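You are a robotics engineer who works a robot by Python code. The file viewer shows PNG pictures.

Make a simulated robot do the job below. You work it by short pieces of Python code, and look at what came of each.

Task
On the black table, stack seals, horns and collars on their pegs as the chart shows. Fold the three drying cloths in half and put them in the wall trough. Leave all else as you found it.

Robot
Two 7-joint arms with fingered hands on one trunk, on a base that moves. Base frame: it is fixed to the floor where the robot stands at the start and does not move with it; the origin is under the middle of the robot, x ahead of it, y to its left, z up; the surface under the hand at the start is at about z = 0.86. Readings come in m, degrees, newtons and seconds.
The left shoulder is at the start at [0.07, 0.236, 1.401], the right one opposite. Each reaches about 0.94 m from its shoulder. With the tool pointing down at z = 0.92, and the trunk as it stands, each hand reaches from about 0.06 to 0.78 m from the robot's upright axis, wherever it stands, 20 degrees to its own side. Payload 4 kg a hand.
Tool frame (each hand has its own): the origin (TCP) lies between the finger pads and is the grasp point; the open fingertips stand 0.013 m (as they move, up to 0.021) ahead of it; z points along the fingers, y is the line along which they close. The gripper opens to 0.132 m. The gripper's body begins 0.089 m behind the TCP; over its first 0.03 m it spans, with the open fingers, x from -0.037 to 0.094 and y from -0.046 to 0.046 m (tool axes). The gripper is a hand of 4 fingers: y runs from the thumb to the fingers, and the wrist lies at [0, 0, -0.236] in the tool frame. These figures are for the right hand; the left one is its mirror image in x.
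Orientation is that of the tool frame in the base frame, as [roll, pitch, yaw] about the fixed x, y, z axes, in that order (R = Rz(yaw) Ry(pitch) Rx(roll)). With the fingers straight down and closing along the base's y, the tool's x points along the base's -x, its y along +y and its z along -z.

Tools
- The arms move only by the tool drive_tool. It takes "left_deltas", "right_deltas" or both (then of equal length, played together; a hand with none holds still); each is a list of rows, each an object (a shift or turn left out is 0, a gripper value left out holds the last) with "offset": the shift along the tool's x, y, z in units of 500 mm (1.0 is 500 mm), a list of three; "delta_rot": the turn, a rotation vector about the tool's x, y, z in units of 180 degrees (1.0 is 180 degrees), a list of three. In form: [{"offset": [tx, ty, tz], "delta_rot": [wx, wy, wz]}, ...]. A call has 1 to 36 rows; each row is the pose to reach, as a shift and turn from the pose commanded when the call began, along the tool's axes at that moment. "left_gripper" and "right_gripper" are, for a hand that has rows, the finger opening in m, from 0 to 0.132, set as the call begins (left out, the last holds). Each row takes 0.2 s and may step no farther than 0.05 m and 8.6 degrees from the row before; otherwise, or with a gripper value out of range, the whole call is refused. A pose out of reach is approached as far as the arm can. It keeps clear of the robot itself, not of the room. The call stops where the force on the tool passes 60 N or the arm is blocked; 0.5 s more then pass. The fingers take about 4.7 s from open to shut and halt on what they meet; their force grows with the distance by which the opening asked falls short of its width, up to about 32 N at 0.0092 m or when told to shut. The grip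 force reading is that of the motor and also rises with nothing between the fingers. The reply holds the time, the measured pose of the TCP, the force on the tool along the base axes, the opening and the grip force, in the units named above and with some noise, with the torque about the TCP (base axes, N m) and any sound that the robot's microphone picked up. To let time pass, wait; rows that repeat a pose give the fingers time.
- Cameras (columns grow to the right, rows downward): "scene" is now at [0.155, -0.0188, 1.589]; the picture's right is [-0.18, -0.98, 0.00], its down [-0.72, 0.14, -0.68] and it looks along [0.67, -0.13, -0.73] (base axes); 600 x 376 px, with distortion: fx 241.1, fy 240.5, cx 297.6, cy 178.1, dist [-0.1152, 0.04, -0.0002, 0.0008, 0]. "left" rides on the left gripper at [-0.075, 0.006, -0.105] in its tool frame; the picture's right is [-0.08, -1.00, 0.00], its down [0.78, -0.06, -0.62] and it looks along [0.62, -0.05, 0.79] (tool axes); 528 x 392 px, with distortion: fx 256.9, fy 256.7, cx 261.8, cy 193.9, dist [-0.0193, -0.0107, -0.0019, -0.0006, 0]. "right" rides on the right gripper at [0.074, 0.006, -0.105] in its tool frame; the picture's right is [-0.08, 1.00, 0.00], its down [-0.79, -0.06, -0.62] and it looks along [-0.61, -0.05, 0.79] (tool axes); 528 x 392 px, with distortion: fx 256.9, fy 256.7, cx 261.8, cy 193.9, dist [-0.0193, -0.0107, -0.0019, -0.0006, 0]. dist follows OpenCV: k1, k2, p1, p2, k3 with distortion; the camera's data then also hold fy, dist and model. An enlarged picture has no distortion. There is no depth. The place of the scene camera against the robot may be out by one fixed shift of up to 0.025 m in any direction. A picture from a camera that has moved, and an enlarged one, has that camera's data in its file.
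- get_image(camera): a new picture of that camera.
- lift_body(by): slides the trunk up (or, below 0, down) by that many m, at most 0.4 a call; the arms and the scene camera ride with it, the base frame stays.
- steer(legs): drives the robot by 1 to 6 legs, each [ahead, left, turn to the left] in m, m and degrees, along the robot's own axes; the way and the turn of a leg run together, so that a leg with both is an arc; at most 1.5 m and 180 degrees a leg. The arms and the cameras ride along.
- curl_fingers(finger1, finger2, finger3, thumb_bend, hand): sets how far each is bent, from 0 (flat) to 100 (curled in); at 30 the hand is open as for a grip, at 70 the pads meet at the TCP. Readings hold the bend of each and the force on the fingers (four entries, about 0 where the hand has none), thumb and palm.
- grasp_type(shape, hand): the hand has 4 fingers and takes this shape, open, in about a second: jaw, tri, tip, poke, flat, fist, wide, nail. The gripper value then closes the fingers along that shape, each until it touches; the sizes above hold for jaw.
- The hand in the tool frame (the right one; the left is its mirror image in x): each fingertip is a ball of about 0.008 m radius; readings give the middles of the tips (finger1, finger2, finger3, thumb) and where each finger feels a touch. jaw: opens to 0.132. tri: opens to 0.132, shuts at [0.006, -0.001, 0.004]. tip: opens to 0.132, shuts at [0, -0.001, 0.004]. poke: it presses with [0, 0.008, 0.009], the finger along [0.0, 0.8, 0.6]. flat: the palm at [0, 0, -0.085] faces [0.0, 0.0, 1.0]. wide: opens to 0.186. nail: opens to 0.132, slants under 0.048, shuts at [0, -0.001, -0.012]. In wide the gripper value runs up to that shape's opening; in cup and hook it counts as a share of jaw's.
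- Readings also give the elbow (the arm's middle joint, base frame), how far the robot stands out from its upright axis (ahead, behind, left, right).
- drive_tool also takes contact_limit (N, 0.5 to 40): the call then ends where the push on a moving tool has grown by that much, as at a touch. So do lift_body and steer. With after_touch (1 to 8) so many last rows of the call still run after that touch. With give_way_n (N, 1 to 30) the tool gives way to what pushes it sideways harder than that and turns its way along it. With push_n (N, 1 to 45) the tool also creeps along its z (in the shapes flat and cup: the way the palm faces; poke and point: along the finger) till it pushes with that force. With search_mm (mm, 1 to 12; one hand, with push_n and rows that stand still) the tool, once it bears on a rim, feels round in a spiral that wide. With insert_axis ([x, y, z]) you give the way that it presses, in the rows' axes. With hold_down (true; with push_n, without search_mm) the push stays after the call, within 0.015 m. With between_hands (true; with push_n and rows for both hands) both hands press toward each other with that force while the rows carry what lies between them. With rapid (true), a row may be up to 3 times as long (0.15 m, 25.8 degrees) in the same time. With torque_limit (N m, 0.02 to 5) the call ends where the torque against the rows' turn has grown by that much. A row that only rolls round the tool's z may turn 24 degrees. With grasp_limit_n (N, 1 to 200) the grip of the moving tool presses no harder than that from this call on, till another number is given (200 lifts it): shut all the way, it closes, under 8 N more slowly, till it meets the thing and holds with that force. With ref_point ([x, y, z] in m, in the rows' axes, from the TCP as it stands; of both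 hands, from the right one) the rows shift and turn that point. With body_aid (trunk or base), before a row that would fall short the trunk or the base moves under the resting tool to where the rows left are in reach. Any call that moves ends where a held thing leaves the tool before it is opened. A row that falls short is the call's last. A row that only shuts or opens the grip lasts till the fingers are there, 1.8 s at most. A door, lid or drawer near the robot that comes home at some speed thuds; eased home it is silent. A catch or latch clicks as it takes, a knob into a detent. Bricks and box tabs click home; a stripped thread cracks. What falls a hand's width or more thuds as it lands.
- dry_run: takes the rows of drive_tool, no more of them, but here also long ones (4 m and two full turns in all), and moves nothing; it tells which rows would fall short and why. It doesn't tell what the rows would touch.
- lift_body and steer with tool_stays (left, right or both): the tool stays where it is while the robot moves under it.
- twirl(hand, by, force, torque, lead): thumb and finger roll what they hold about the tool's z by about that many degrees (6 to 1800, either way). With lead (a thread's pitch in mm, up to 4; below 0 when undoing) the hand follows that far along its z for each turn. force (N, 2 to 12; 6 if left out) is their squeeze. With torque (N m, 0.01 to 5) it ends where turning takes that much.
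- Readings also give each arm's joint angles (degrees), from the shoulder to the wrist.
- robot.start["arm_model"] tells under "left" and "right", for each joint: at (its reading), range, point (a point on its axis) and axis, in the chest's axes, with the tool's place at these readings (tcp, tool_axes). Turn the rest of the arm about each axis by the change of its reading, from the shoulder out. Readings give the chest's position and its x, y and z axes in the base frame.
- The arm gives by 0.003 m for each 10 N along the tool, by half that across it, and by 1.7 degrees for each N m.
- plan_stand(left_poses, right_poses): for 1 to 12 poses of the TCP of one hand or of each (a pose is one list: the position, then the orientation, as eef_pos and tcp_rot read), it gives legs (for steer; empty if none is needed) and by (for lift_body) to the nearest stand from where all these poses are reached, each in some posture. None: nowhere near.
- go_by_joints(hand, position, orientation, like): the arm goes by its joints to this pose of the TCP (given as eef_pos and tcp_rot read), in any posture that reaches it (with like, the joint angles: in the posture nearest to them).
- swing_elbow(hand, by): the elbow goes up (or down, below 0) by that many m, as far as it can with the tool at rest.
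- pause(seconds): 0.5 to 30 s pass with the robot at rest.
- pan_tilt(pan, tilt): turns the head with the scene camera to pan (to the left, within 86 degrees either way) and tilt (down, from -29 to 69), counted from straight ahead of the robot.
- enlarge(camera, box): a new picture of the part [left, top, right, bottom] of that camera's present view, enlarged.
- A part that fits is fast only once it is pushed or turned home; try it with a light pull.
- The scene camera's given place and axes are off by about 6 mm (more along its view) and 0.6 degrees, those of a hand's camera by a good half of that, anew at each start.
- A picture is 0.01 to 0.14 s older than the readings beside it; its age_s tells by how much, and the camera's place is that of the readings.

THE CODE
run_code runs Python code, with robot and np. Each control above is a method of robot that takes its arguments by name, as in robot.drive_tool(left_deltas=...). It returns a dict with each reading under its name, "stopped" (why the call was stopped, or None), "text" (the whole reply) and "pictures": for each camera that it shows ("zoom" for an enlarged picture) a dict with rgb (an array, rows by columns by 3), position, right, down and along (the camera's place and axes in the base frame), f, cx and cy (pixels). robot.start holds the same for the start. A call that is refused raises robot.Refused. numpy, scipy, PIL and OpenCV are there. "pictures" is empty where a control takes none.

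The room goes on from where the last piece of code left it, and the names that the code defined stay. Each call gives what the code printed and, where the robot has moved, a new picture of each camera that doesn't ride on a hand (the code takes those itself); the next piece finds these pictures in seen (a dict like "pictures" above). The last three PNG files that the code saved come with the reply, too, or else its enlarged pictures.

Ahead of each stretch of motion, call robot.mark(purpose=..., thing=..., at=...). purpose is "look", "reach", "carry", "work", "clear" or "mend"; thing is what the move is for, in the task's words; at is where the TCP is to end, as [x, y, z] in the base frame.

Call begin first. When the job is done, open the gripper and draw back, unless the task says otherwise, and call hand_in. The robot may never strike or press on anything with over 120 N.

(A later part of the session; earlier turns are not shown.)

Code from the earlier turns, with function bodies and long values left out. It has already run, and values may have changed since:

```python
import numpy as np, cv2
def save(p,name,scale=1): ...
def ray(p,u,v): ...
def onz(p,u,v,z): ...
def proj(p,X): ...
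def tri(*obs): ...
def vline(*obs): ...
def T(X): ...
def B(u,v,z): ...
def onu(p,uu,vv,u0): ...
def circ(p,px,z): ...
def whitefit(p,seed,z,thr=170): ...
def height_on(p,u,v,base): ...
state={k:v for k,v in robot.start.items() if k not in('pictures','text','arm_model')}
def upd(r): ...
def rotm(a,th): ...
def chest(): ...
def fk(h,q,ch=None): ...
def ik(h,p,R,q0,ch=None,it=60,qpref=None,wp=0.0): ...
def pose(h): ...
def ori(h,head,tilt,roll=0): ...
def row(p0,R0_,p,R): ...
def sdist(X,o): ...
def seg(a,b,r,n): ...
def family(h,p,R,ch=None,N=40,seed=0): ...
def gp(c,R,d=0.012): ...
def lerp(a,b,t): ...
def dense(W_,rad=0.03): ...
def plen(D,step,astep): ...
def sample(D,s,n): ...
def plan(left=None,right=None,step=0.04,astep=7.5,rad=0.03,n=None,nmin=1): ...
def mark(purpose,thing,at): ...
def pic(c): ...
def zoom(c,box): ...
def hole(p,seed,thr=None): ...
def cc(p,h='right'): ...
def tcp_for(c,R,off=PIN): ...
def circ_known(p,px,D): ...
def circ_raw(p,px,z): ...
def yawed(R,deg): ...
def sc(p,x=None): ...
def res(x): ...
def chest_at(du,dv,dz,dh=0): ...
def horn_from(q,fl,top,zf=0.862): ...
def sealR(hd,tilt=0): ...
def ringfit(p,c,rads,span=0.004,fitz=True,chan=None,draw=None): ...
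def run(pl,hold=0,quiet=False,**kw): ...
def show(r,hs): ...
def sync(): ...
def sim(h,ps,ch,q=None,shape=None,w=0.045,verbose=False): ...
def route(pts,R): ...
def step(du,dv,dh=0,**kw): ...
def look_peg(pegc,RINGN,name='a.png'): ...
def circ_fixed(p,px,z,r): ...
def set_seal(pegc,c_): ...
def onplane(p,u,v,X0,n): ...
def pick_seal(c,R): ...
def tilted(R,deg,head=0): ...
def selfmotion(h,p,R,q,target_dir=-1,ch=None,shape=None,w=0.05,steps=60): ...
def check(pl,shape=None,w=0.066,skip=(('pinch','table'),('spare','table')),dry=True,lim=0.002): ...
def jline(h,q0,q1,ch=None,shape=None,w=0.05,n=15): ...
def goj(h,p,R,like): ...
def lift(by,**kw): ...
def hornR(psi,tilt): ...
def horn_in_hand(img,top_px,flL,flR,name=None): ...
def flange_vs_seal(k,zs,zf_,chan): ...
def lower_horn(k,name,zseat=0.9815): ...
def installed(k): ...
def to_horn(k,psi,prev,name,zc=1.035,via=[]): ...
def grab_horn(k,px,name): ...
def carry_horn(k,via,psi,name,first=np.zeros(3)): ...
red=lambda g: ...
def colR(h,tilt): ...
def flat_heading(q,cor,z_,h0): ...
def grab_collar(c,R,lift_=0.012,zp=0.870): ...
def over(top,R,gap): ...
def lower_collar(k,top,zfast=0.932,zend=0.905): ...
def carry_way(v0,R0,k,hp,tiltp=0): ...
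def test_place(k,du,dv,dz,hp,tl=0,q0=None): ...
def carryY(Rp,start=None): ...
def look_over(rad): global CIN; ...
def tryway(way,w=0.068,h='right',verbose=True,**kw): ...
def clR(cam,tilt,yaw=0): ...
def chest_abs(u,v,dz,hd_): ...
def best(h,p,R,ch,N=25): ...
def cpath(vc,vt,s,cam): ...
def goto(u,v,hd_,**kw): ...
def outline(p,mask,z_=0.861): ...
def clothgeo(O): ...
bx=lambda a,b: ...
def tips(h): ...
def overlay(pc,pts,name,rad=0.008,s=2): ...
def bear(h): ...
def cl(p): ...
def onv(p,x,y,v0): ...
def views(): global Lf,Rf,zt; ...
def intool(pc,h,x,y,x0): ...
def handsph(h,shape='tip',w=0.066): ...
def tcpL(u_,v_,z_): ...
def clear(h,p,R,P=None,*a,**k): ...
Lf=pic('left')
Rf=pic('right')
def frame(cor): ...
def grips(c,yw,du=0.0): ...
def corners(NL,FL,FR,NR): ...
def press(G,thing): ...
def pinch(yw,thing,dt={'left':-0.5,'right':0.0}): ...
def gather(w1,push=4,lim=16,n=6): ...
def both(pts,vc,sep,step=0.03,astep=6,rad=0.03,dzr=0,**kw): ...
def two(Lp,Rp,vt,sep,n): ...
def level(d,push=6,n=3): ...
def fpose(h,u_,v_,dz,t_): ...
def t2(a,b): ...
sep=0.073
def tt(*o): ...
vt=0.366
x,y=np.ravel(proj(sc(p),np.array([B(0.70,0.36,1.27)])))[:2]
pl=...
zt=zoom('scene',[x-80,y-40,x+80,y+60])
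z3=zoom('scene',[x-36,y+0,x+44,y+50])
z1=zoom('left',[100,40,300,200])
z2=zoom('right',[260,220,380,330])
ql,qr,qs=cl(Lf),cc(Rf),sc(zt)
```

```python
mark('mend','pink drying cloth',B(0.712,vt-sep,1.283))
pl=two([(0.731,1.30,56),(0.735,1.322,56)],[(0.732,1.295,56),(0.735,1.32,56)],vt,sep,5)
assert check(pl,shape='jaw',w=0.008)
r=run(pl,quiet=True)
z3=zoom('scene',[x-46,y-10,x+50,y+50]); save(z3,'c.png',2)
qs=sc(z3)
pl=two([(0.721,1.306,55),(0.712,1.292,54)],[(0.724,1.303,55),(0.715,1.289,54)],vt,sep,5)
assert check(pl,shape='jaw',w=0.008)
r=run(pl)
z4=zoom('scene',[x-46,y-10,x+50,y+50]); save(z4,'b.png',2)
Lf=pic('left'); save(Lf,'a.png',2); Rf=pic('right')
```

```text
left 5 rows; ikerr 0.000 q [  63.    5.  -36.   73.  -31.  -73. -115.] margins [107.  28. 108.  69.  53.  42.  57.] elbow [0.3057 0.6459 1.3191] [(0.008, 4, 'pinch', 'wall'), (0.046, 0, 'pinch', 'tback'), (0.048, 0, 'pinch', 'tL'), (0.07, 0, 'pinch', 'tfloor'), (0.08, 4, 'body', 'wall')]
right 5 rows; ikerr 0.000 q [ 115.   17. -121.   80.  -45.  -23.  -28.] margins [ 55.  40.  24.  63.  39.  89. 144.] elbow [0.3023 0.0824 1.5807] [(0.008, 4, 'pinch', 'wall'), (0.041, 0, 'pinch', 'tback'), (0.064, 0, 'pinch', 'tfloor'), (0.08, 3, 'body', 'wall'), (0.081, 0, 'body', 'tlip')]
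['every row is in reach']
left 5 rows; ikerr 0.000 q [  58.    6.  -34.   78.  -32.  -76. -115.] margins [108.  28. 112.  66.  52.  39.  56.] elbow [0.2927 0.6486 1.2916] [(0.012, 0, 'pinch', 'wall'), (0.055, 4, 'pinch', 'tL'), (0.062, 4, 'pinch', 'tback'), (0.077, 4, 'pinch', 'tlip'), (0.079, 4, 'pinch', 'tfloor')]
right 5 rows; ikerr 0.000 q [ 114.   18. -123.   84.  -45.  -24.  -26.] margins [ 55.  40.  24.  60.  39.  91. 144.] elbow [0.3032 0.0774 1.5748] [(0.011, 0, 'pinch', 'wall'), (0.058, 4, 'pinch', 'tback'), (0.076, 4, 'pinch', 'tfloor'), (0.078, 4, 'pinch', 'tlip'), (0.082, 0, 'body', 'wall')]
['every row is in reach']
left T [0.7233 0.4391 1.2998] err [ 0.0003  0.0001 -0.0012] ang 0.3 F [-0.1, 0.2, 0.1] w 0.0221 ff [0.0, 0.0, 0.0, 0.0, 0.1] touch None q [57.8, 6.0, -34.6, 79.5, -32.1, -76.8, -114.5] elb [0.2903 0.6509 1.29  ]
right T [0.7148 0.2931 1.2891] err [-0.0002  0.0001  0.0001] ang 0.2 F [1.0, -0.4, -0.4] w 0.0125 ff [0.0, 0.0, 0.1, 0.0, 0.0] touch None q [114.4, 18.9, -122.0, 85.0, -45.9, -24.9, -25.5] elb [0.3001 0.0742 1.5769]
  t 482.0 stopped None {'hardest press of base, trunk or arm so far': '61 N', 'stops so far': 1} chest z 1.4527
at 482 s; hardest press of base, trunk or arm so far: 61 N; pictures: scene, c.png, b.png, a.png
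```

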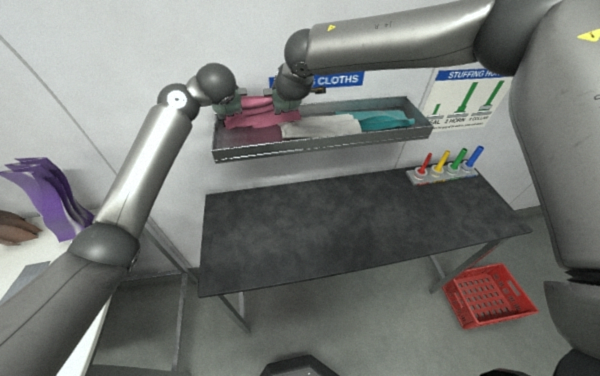

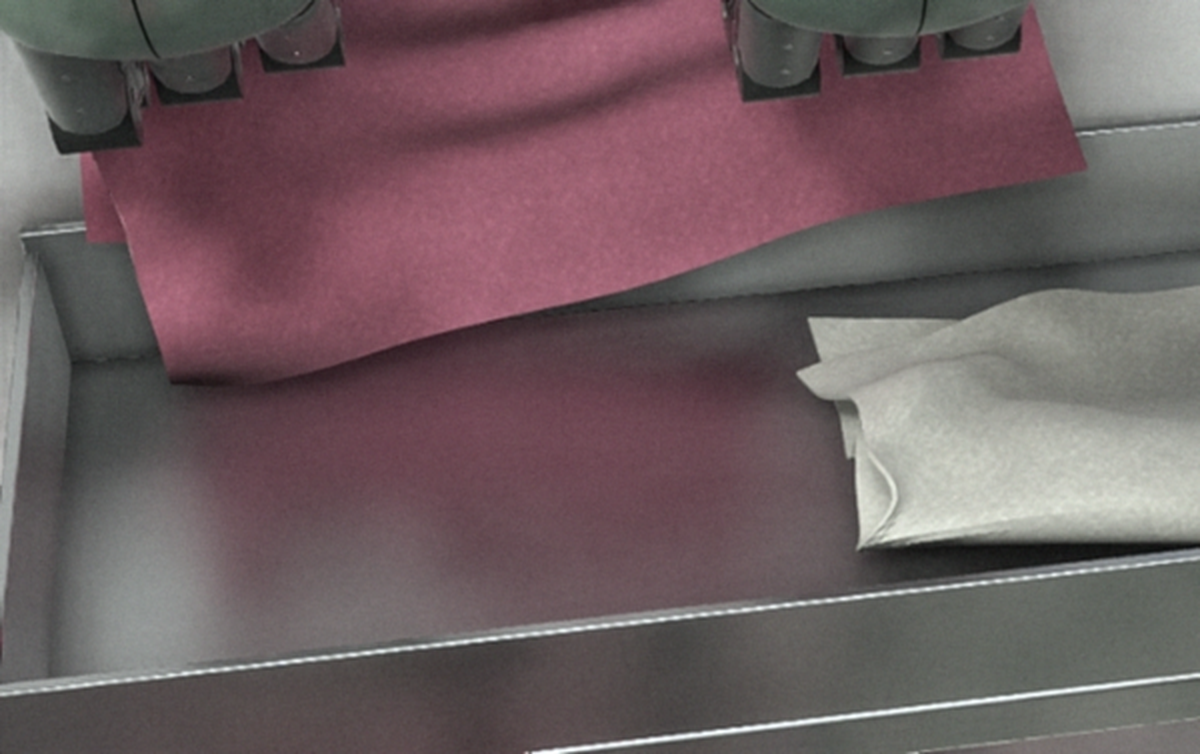

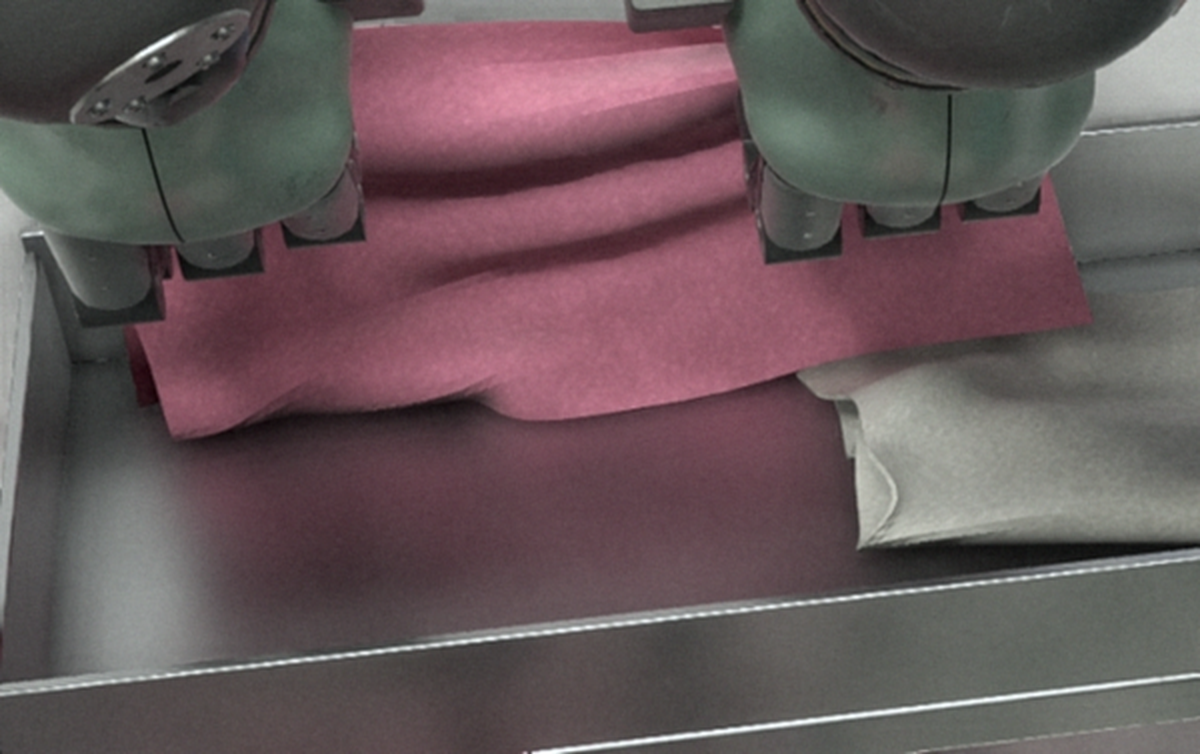

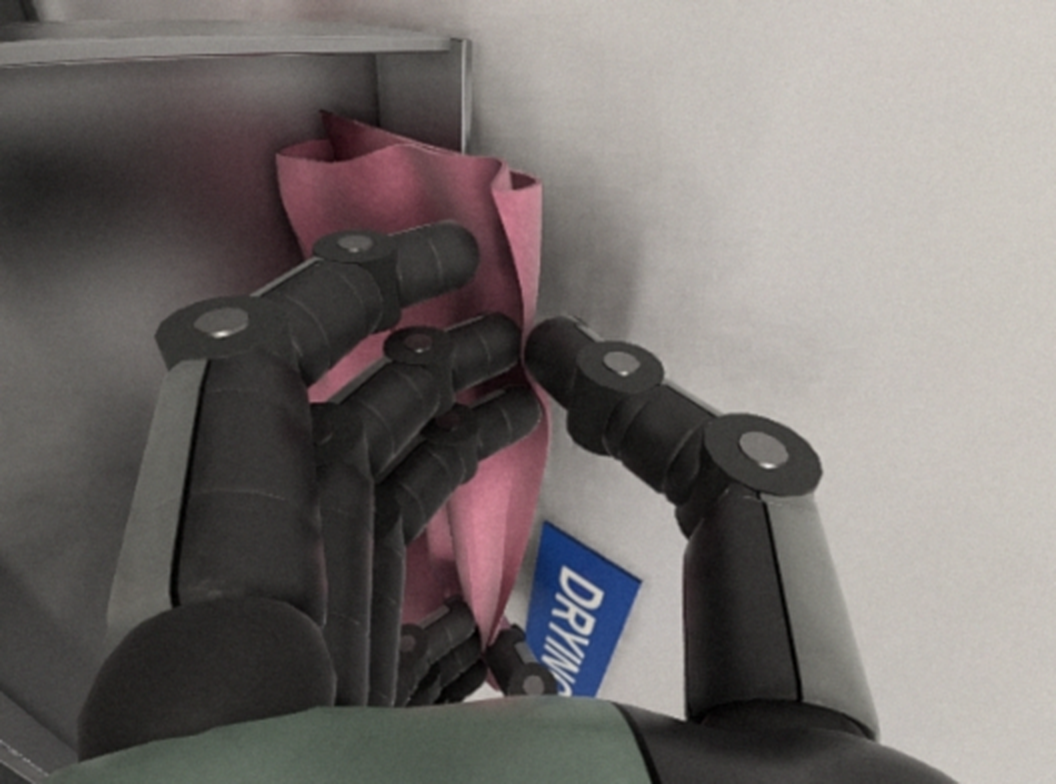

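```python
mark('carry','pink drying cloth',B(0.645,vt-sep,1.238))
pl=two([(0.699,1.281,52),(0.678,1.268,47)],[(0.702,1.279,52),(0.68,1.269,47)],vt,sep,5)
assert check(pl,shape='jaw',w=0.008)
r=run(pl)
views()
z4=zoom('scene',[x-46,y-5,x+50,y+55]); save(z4,'c.png',2)
```

```text
left 5 rows; ikerr 0.000 q [  53.    0.  -25.   81.  -39.  -85. -117.] margins [113.  23. 113.  63.  45.  30.  55.] elbow [0.2779 0.6217 1.2654] [(0.036, 0, 'pinch', 'wall'), (0.04, 4, 'pinch', 'tL'), (0.042, 4, 'pinch', 'tlip'), (0.058, 4, 'pinch', 'tfloor'), (0.062, 0, 'pinch', 'tback')]
right 5 rows; ikerr 0.000 q [ 114.   19. -121.   87.  -51.  -20.  -23.] margins [ 56.  42.  25.  57.  33.  91. 146.] elbow [0.3007 0.071  1.577 ] [(0.033, 0, 'pinch', 'wall'), (0.044, 4, 'pinch', 'tlip'), (0.059, 0, 'pinch', 'tback'), (0.059, 4, 'pinch', 'tfloor'), (0.079, 3, 'body', 'tlip')]
['every row is in reach']
left T [0.6893 0.4397 1.2768] err [ 0.0003  0.0007 -0.0002] ang 0.4 F [-0.2, 0.2, 0.1] w 0.0221 ff [0.1, 0.1, 0.0, 0.1, 0.1] touch None q [52.5, 0.0, -24.1, 82.2, -39.9, -86.2, -116.5] elb [0.2759 0.6202 1.2638]
right T [0.6798 0.2931 1.2695] err [-0.0002  0.0001  0.0005] ang 0.3 F [0.7, -0.5, -0.3] w 0.0125 ff [0.0, 0.0, 0.1, 0.1, 0.0] touch None q [114.6, 19.9, -119.9, 88.1, -52.0, -20.2, -22.3] elb [0.2979 0.0688 1.578 ]
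  t 483.7 stopped None {'hardest press of base, trunk or arm so far': '61 N', 'stops so far': 1} chest z 1.4527
at 484 s; hardest press of base, trunk or arm so far: 61 N; pictures: scene, a.png, b.png, c.png
```

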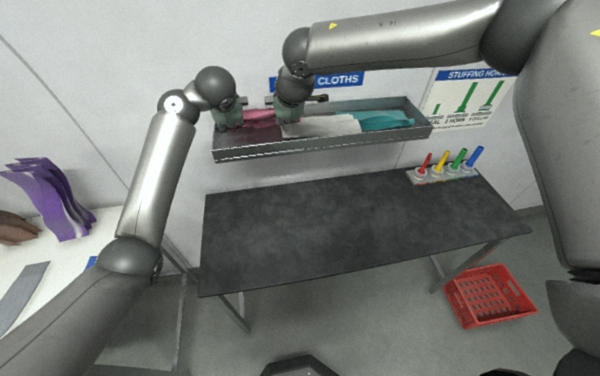

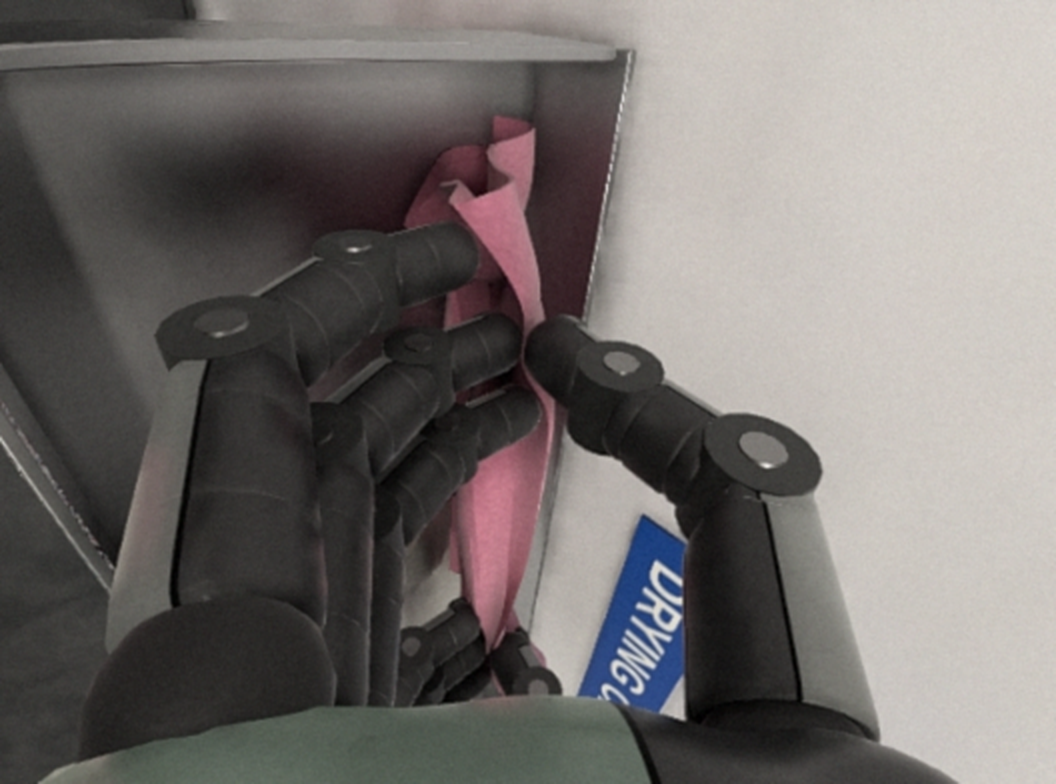

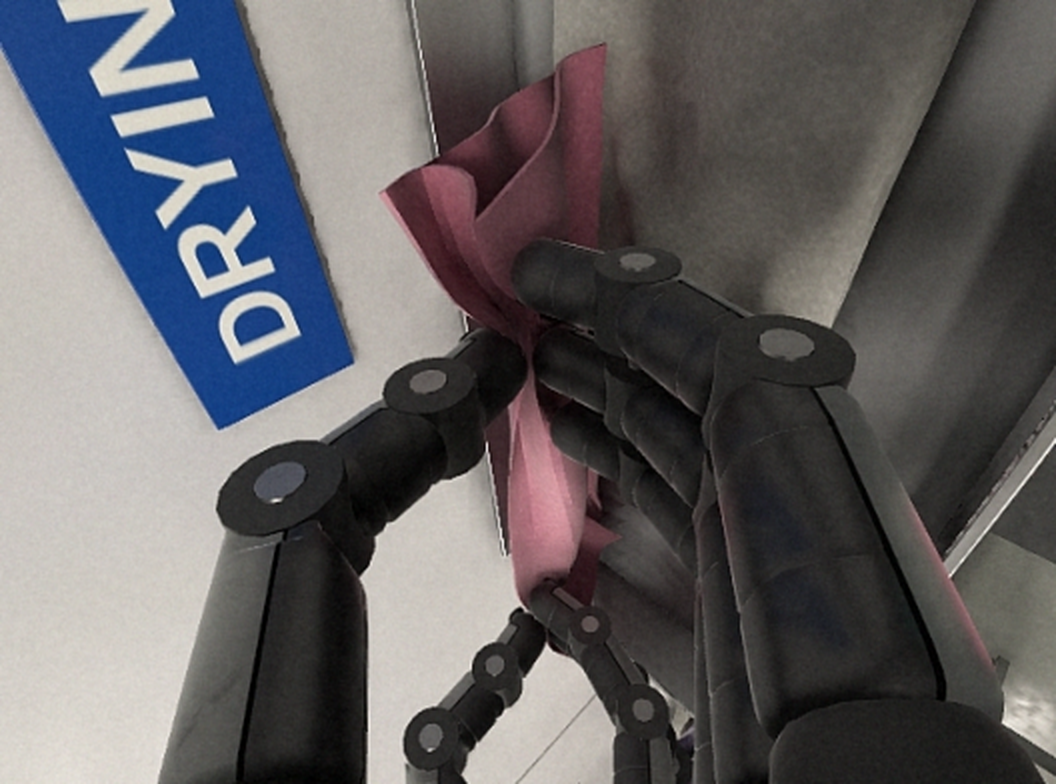

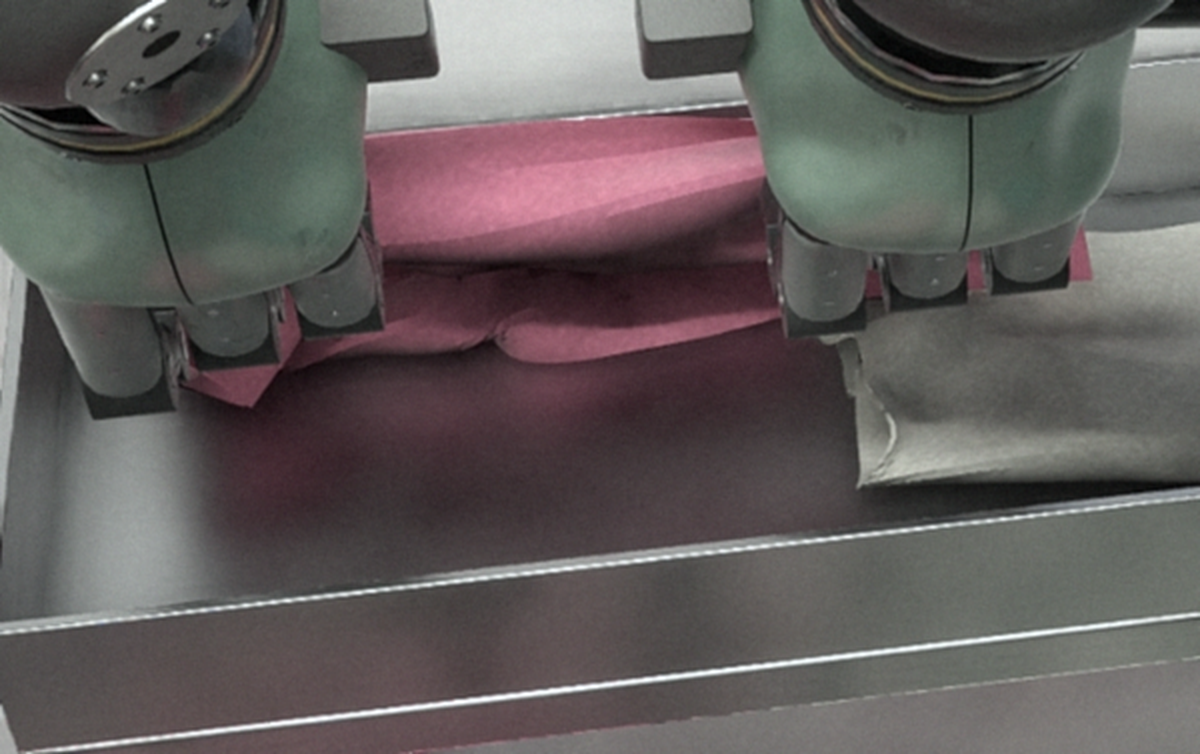

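```python
pl=two([(0.657,1.261,39),(0.636,1.25,29)],[(0.657,1.264,39),(0.632,1.254,29)],vt,sep,6)
assert check(pl,shape='jaw',w=0.008)
r=run(pl)
views()
z4=zoom('scene',[x-46,y-5,x+50,y+55]); save(z4,'c.png',2)
```

```text
left 6 rows; ikerr 0.000 q [  53.  -14.   -5.   76.  -44. -105. -127.] margins [117.   9. 125.  63.  40.  10.  45.] elbow [0.2705 0.5462 1.273 ] [(0.019, 5, 'pinch', 'tlip'), (0.032, 5, 'pinch', 'tL'), (0.044, 5, 'pinch', 'tfloor'), (0.057, 5, 'pinch', 'brkL4'), (0.065, 3, 'pinch', 'brkL3')]
right 6 rows; ikerr 0.000 q [ 115.   18. -117.   82.  -62.   -0.  -24.] margins [ 55.  41.  27.  57.  22.  98. 148.] elbow [0.3007 0.0815 1.5832] [(0.021, 5, 'pinch', 'tlip'), (0.048, 5, 'pinch', 'tfloor'), (0.067, 0, 'pinch', 'wall'), (0.076, 0, 'pinch', 'tback'), (0.081, 0, 'body', 'tlip')]
['every row is in reach']
left T [0.6466 0.4384 1.2596] err [-0.0004 -0.0006  0.0006] ang 0.3 F [-0.2, 0.4, -0.1] w 0.0221 ff [0.1, 0.0, 0.1, 0.0, 0.0] touch None q [51.9, -14.3, -5.2, 77.3, -44.5, -105.7, -126.4] elb [0.2668 0.5437 1.2709]
right T [0.6322 0.2928 1.254 ] err [ 0.0002 -0.0002  0.    ] ang 0.2 F [0.4, -0.6, -1.1] w 0.0125 ff [0.0, 0.0, 0.1, 0.0, 0.0] touch None q [115.7, 18.2, -117.4, 83.6, -61.5, -0.5, -23.4] elb [0.297  0.0798 1.5868]
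  t 485.4 stopped None {'hardest press of base, trunk or arm so far': '61 N', 'stops so far': 1} chest z 1.4531
at 486 s; hardest press of base, trunk or arm so far: 61 N; pictures: scene, a.png, b.png, c.png
```

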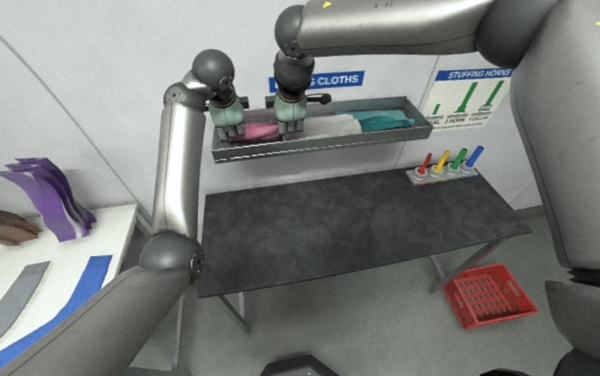

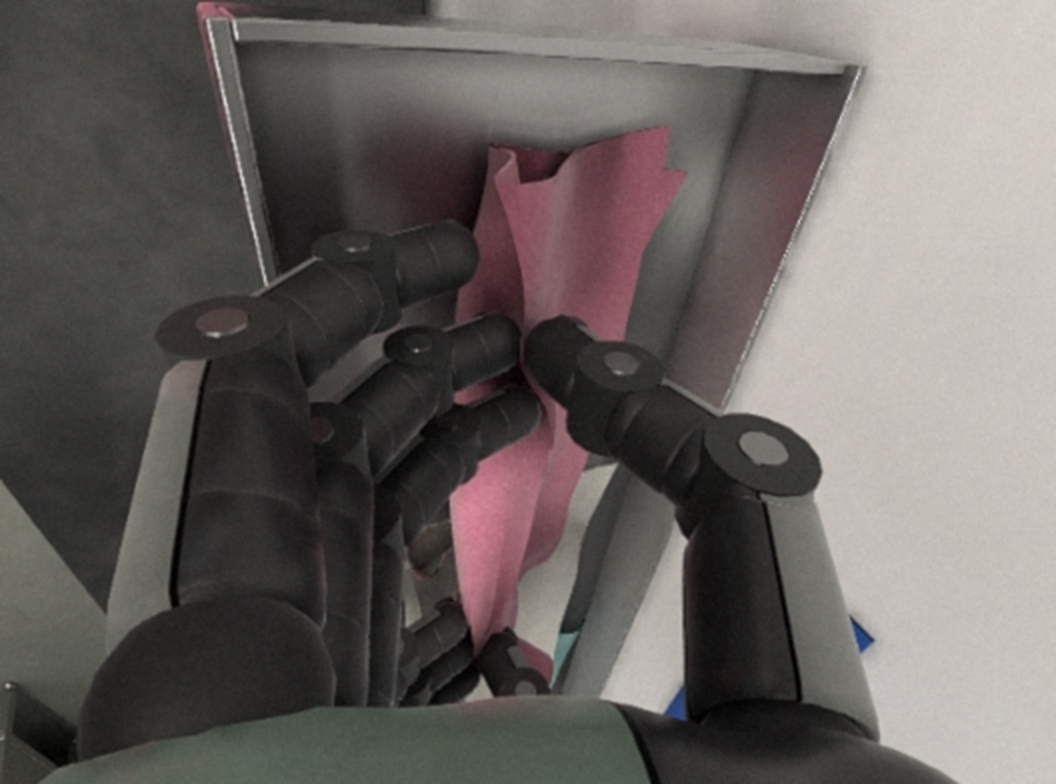

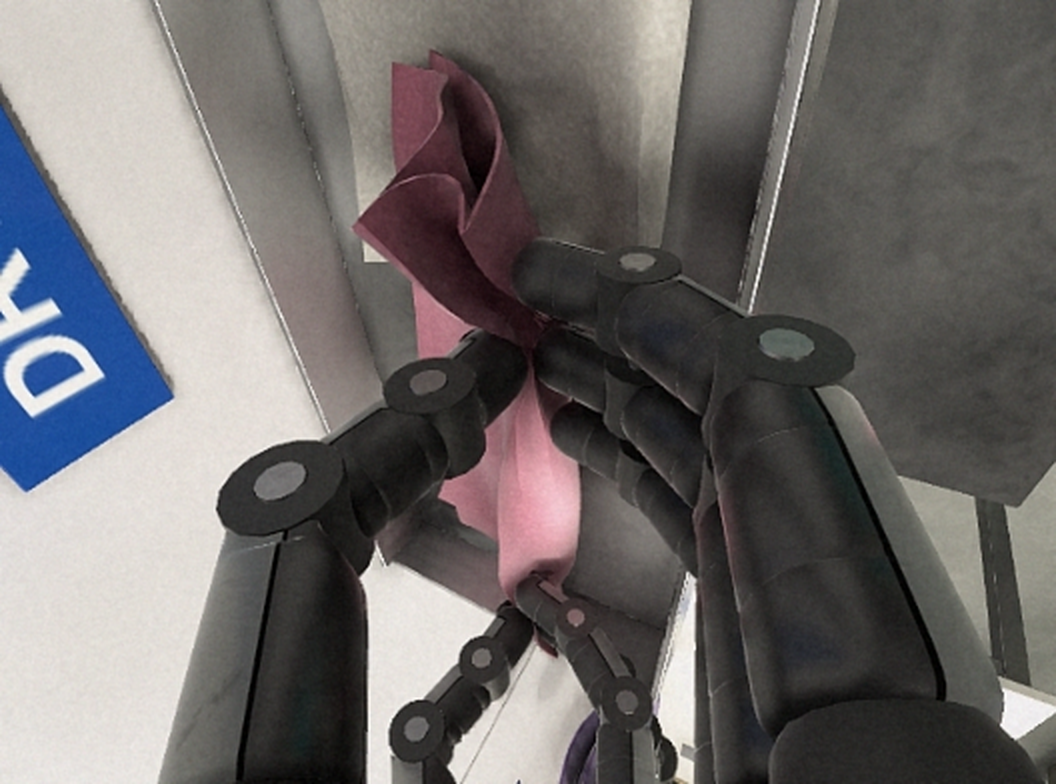

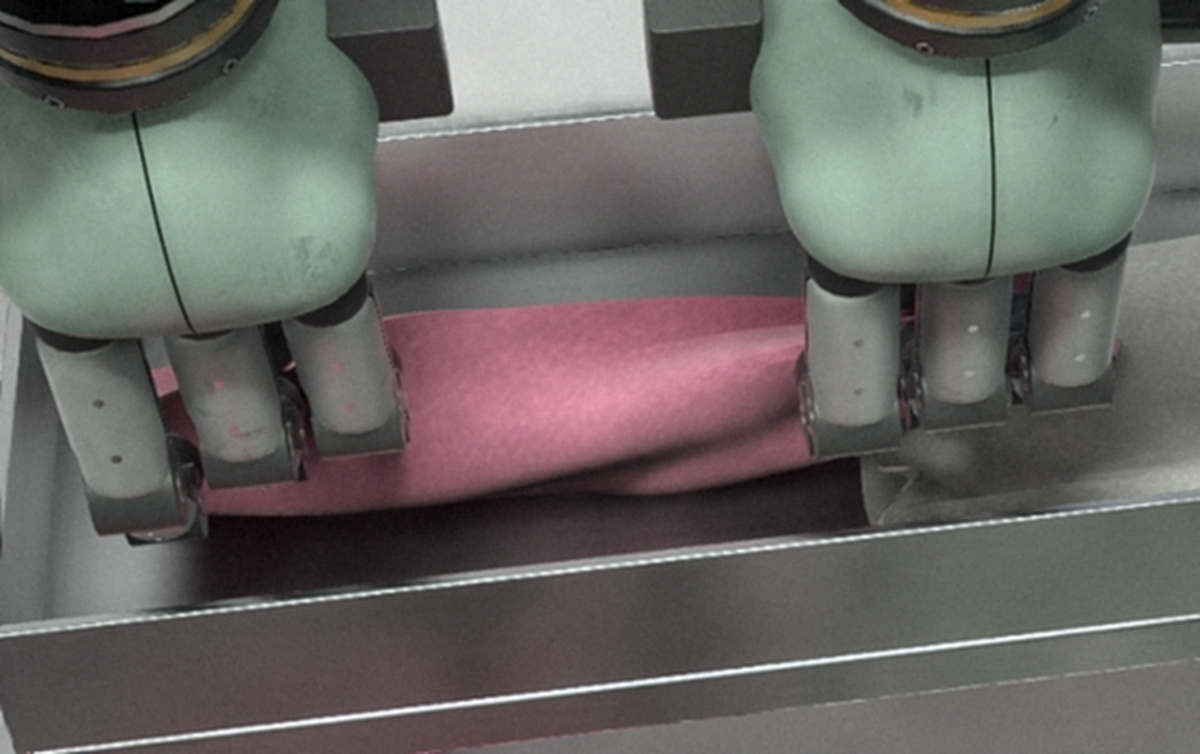

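```python
pl=two([(0.634,1.24,22),(0.634,1.229,18)],[(0.618,1.25,17),(0.613,1.238,7)],vt,sep,6)
assert check(pl,shape='jaw',w=0.014)
r=run(pl)
views()
z4=zoom('scene',[x-46,y-5,x+50,y+55]); save(z4,'c.png',2)
```

```text
left 6 rows; ikerr 0.000 q [  58.  -16.    0.   64.  -41. -109. -130.] margins [112.   7. 142.  62.  40.   6.  42.] elbow [0.2831 0.5357 1.3016] [(0.004, 5, 'pinch', 'tlip'), (0.024, 5, 'pinch', 'tfloor'), (0.028, 3, 'pinch', 'tL'), (0.039, 5, 'pinch', 'brkL4'), (0.052, 5, 'pinch', 'brkL3')]
right 6 rows; ikerr 0.000 q [ 112.    5. -123.   54.  -72.   30.  -40.] margins [ 55.  28.  24.  52.  12.  85. 132.] elbow [0.3165 0.1572 1.5664] [(0.004, 5, 'pinch', 'tlip'), (0.036, 5, 'pinch', 'tfloor'), (0.095, 0, 'body', 'tlip'), (0.101, 0, 'pinch', 'wall'), (0.104, 0, 'cam', 'tlip')]
['every row is in reach']
left T [0.6451 0.4393 1.2378] err [ 0.0001  0.0003 -0.0002] ang 0.3 F [-0.6, -0.3, 0.1] w 0.0221 ff [0.0, 0.0, 0.0, 0.0, 0.0] touch None q [56.8, -16.7, 0.6, 65.8, -41.8, -110.0, -130.1] elb [0.2785 0.5336 1.2979]
right T [0.6137 0.2927 1.2367] err [ 0.0007 -0.0003 -0.0013] ang 0.3 F [0.7, 0.2, -0.5] w 0.0125 ff [0.0, 0.1, 0.1, 0.1, 0.0] touch None q [112.1, 6.3, -121.2, 57.0, -72.8, 27.9, -38.9] elb [0.3143 0.1503 1.57  ]
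  t 487.8 stopped None {'hardest press of base, trunk or arm so far': '61 N', 'stops so far': 1} chest z 1.4532
at 488 s; hardest press of base, trunk or arm so far: 61 N; pictures: scene, a.png, b.png, c.png
```

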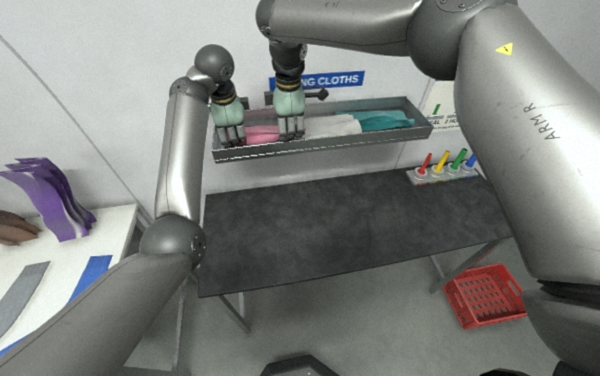

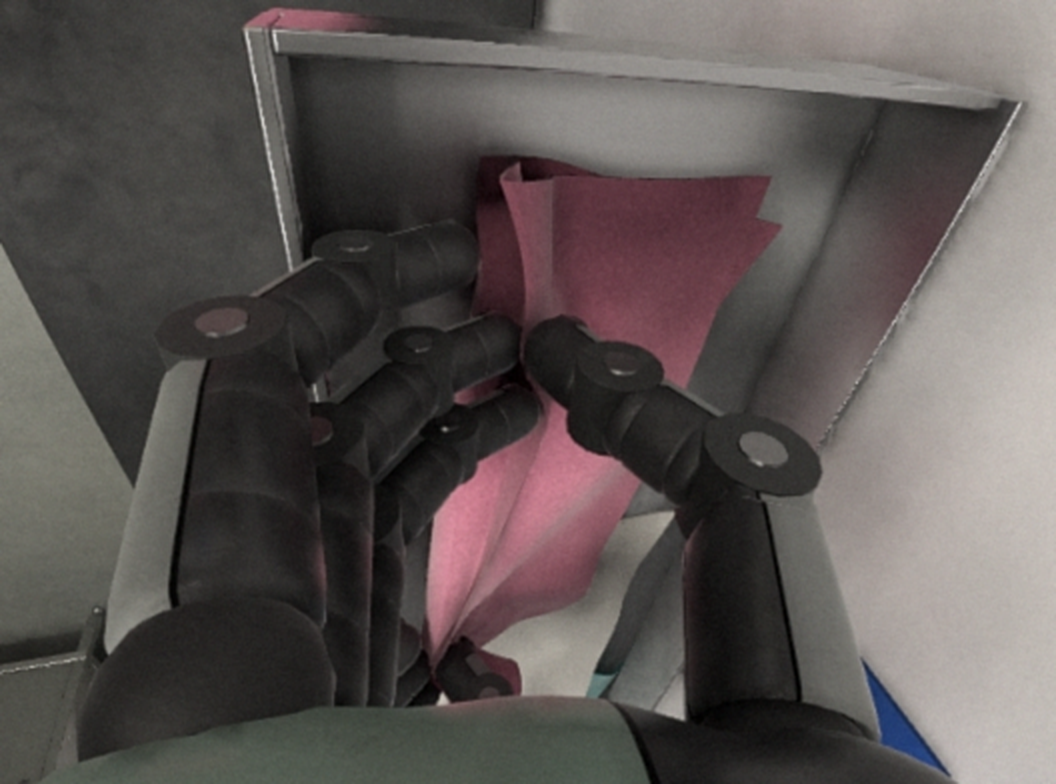

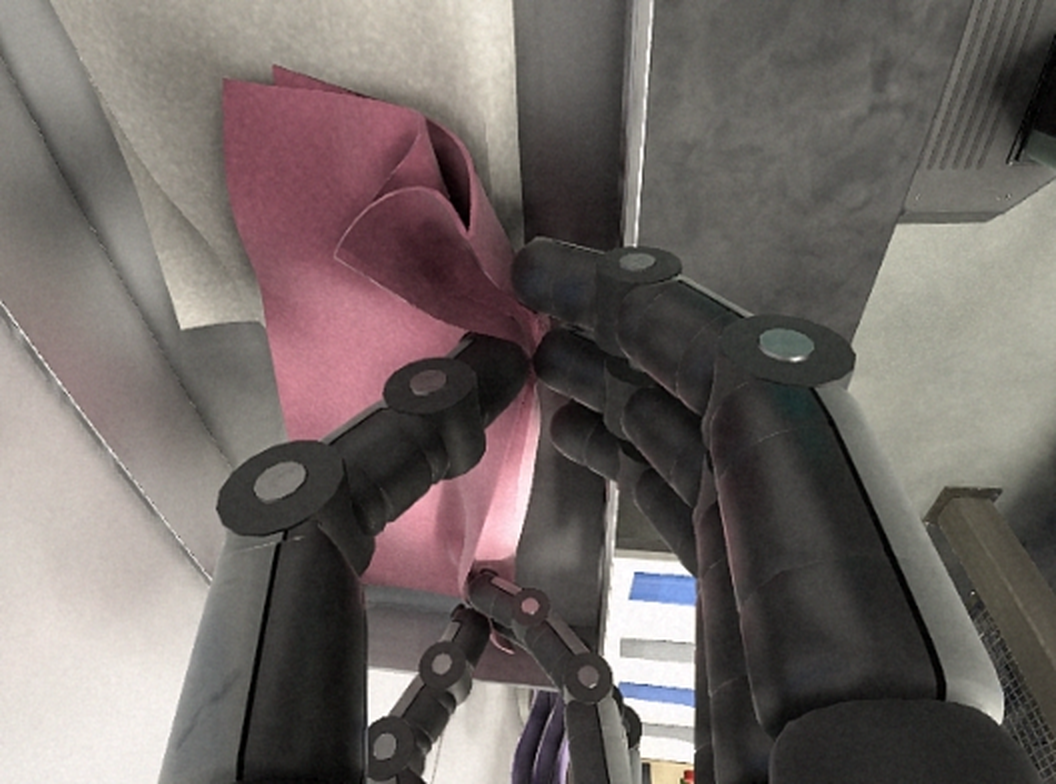

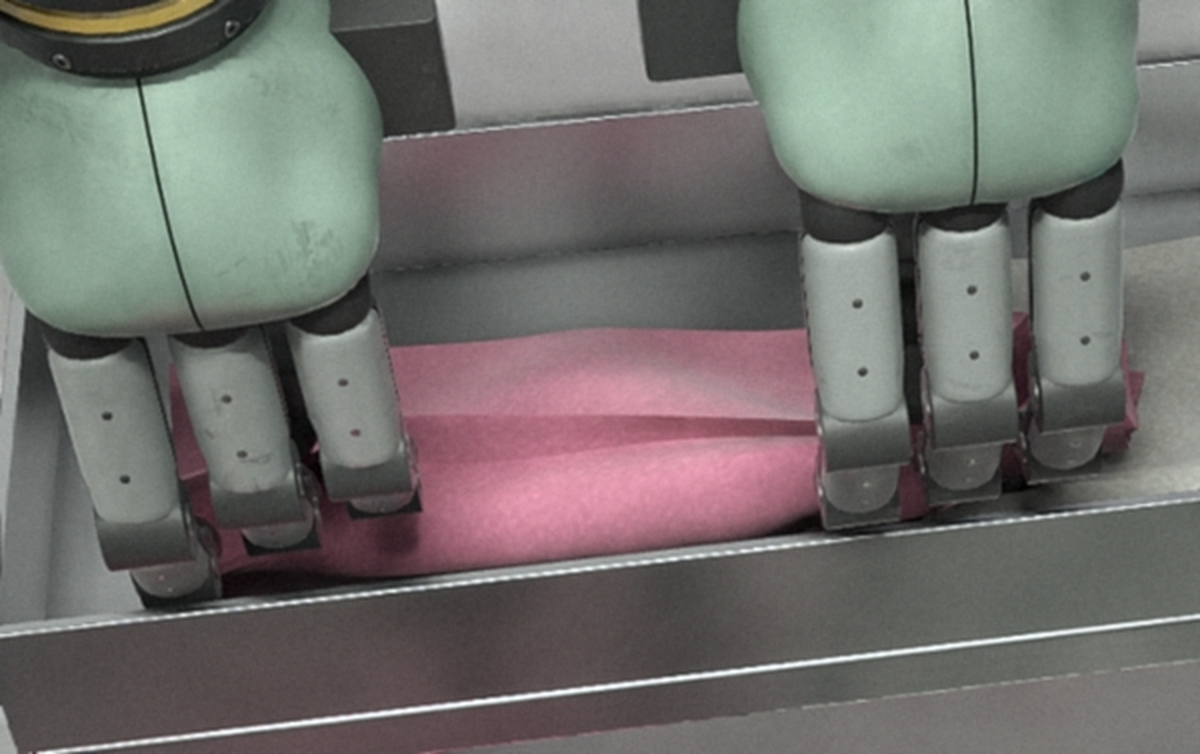

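```python
mark('clear','pink drying cloth',B(0.635,vt-sep,1.30))
pl=two([(0.638,1.233,17.5)],[(0.616,1.246,7)],vt,sep,3)
assert check(pl,shape='jaw',w=0.016,lim=0.0)
r=run(pl,hold=2,left_gripper=0.028,right_gripper=0.028)
print(state['left_shape'],state['right_shape'])
views()
pl=two([(0.638,1.255,21),(0.64,1.30,32)],[(0.62,1.27,11),(0.635,1.30,22)],vt,sep,5)
assert check(pl,shape='jaw',w=0.02,lim=0.0)
r=run(pl)
views()
z4=zoom('scene',[x-46,y-5,x+66,y+65]); save(z4,'c.png',2)
```

```text
left 3 rows; ikerr 0.000 q [  59.  -16.    1.   62.  -41. -109. -130.] margins [111.   7. 146.  60.  43.   6.  42.] elbow [0.2874 0.5365 1.3092] [(0.005, 0, 'pinch', 'tlip'), (0.025, 0, 'pinch', 'tfloor'), (0.028, 0, 'pinch', 'tL'), (0.039, 0, 'pinch', 'brkL4'), (0.053, 0, 'pinch', 'brkL3')]
right 3 rows; ikerr 0.000 q [ 112.    4. -123.   52.  -73.   31.  -41.] margins [ 58.  27.  24.  50.  11.  84. 131.] elbow [0.3163 0.1619 1.5681] [(0.006, 0, 'pinch', 'tlip'), (0.038, 0, 'pinch', 'tfloor'), (0.097, 2, 'pinch', 'wall'), (0.1, 0, 'body', 'tlip'), (0.105, 0, 'cam', 'tlip')]
['every row is in reach']
left T [0.6496 0.4391 1.2421] err [0.0006 0.0001 0.0001] ang 0.1 F [-0.3, 0.4, -0.2] w 0.0288 ff [0.0, 0.1, 0.0, 0.0, 0.0] touch None q [58.6, -16.6, 1.0, 63.3, -41.3, -109.9, -130.6] elb [0.2835 0.5342 1.3071]
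right T [0.6161 0.2927 1.2469] err [ 0.0001 -0.0003  0.0009] ang 0.3 F [0.0, -0.6, -0.5] w 0.0269 ff [0.0, 0.0, 0.0, 0.0, 0.1] touch None q [112.7, 5.0, -122.0, 54.2, -74.0, 30.3, -40.6] elb [0.313  0.1581 1.572 ]
  t 489.0 stopped None {'hardest press of base, trunk or arm so far': '61 N', 'stops so far': 1} chest z 1.4532
jaw jaw
left 5 rows; ikerr 0.000 q [  56.  -15.   -4.   77.  -45. -107. -127.] margins [111.   7. 143.  62.  39.   6.  42.] elbow [0.2801 0.5389 1.2933] [(0.015, 0, 'pinch', 'tlip'), (0.03, 0, 'pinch', 'tL'), (0.037, 0, 'pinch', 'tfloor'), (0.051, 0, 'pinch', 'brkL4'), (0.061, 0, 'pinch', 'brkL3')]
right 5 rows; ikerr 0.000 q [ 118.   13. -117.   70.  -68.   14.  -31.] margins [ 52.  28.  25.  52.  11.  86. 132.] elbow [0.2983 0.1099 1.6026] [(0.021, 0, 'pinch', 'tlip'), (0.054, 0, 'pinch', 'tfloor'), (0.091, 3, 'pinch', 'wall'), (0.107, 0, 'pinch', 'tback'), (0.115, 0, 'body', 'tlip')]
['every row is in reach']
left T [0.6504 0.4381 1.3093] err [-0.0006 -0.0009  0.0003] ang 0.3 F [-0.3, 0.3, 0.0] w 0.0288 ff [0.0, 0.1, 0.0, 0.0, 0.1] touch None q [55.9, -16.0, -3.0, 78.0, -45.0, -108.7, -127.4] elb [0.277  0.5353 1.2929]
right T [0.6344 0.2926 1.2994] err [-0.0006 -0.0004 -0.0006] ang 0.1 F [0.6, -0.2, -0.3] w 0.0269 ff [0.1, 0.0, 0.0, 0.1, 0.0] touch None q [118.4, 14.0, -116.0, 72.0, -68.5, 13.0, -30.6] elb [0.2952 0.1048 1.6049]
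  t 490.5 stopped None {'hardest press of base, trunk or arm so far': '61 N', 'stops so far': 1} chest z 1.4532
at 491 s; hardest press of base, trunk or arm so far: 61 N; pictures: scene, a.png, b.png, c.png
```

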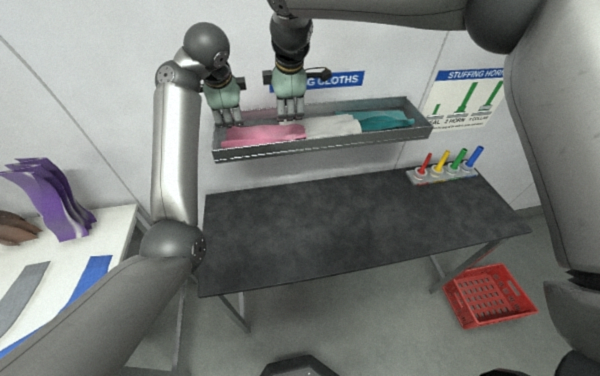

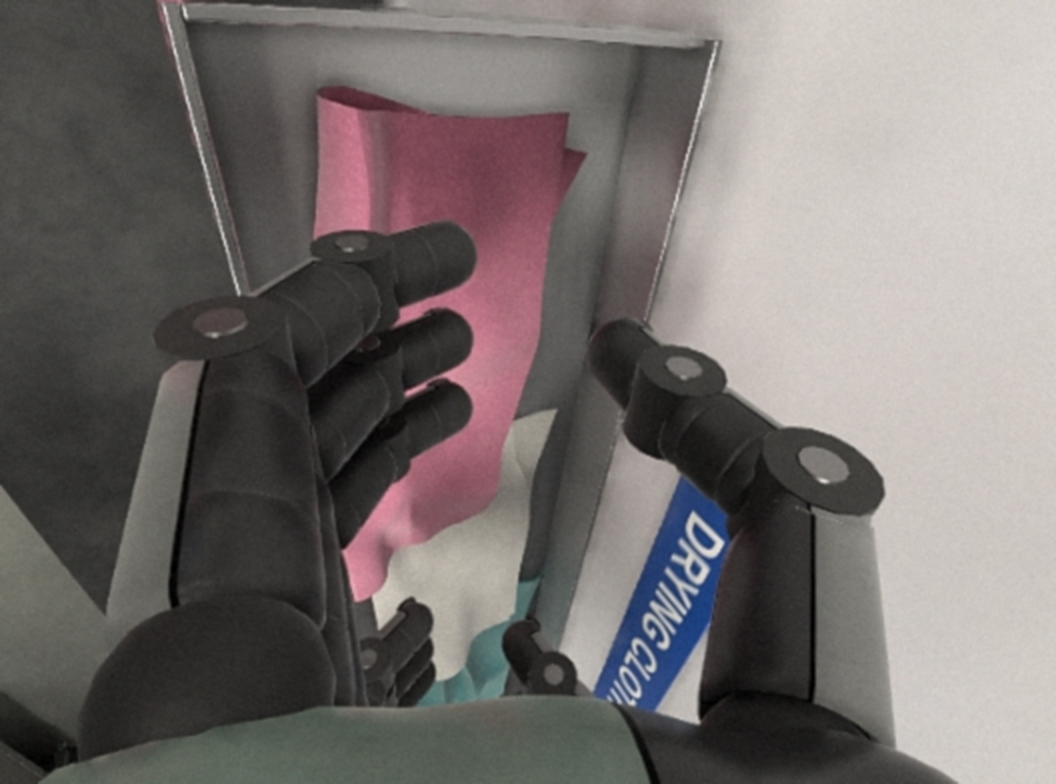

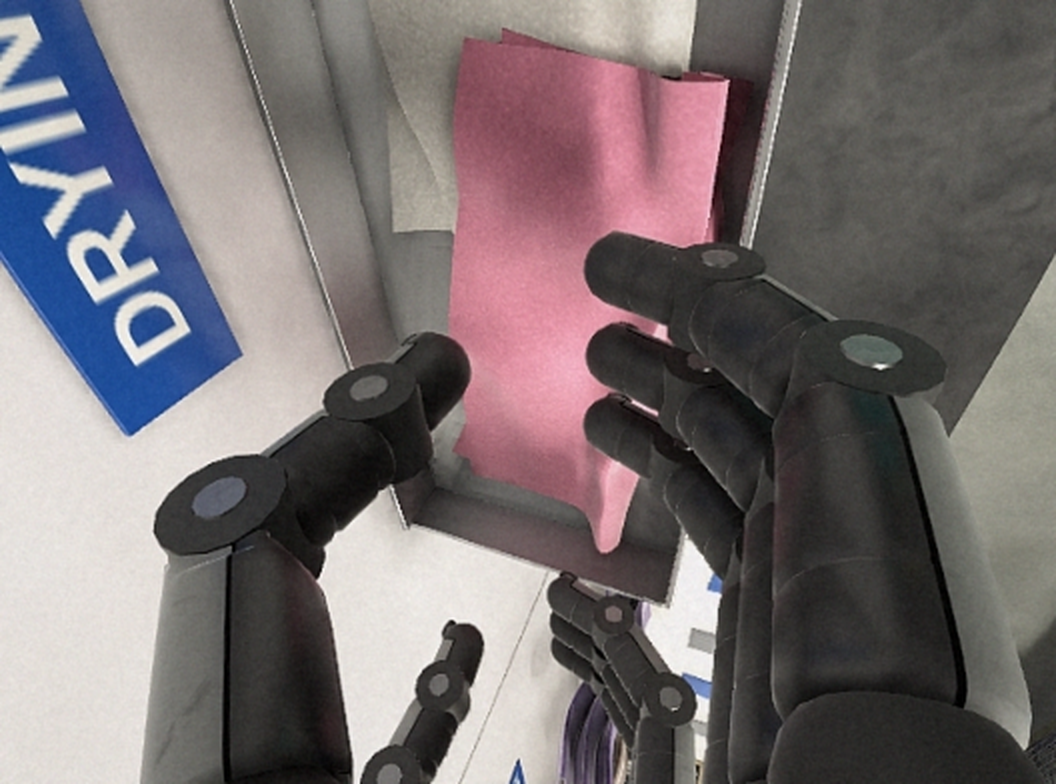

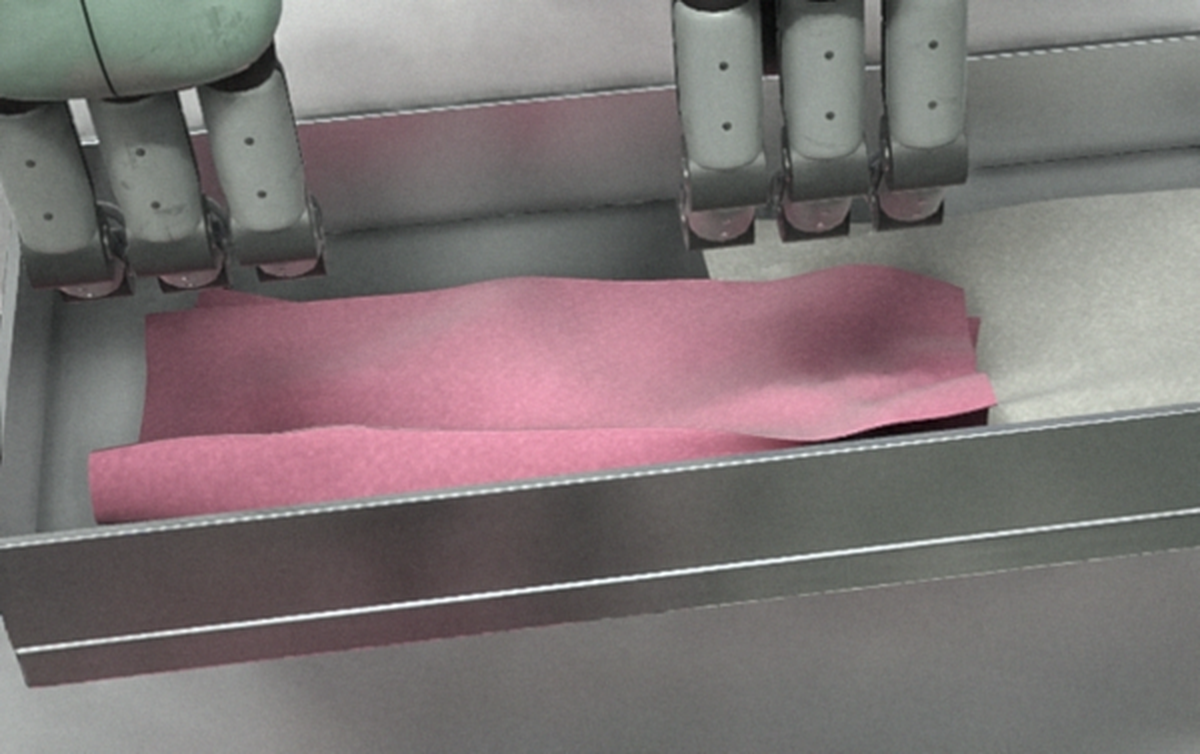

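```python
ql,qr,qs=cl(Lf),cc(Rf),sc(z4)
print('pink FL',*tt((ql,568,112),(qs,146,315)),'NL',*tt((ql,586,153),(qs,200,291)))
print('pink FR',*tt((qr,464,38),(qs,963,289)),'NR',*tt((qr,502,28),(qs,980,319)))
print('crease R',*tt((qr,729,80),(qs,997,404)),'crease L top',*tt((ql,365,108),(qs,90,451)),T(onz(ql,318/2,93/2,1.20)))
za=zoom('scene',[330,95,440,160]); save(za,'a.png',2)
zb=zoom('scene',[400,135,490,195]); save(zb,'b.png',2)
zc=zoom('scene',[210,85,440,175]); save(zc,'c.png',2)
```

```text
pink FL [0.7286 0.4736 1.1866] [0.002 0.002] NL [0.7398 0.4572 1.187 ] [0.0034 0.0034]
pink FR [0.7016 0.2315 1.1836] [0.001 0.001] NR [0.6859 0.2293 1.1834] [0.0009 0.0009]
crease R [0.6035 0.2425 1.2163] [0.0013 0.0013] crease L top [0.6332 0.4813 1.2107] [0.0013 0.0013] [0.6229 0.4827 1.2   ]
at 491 s; hardest press of base, trunk or arm so far: 61 N; pictures: a.png, b.png, c.png
```

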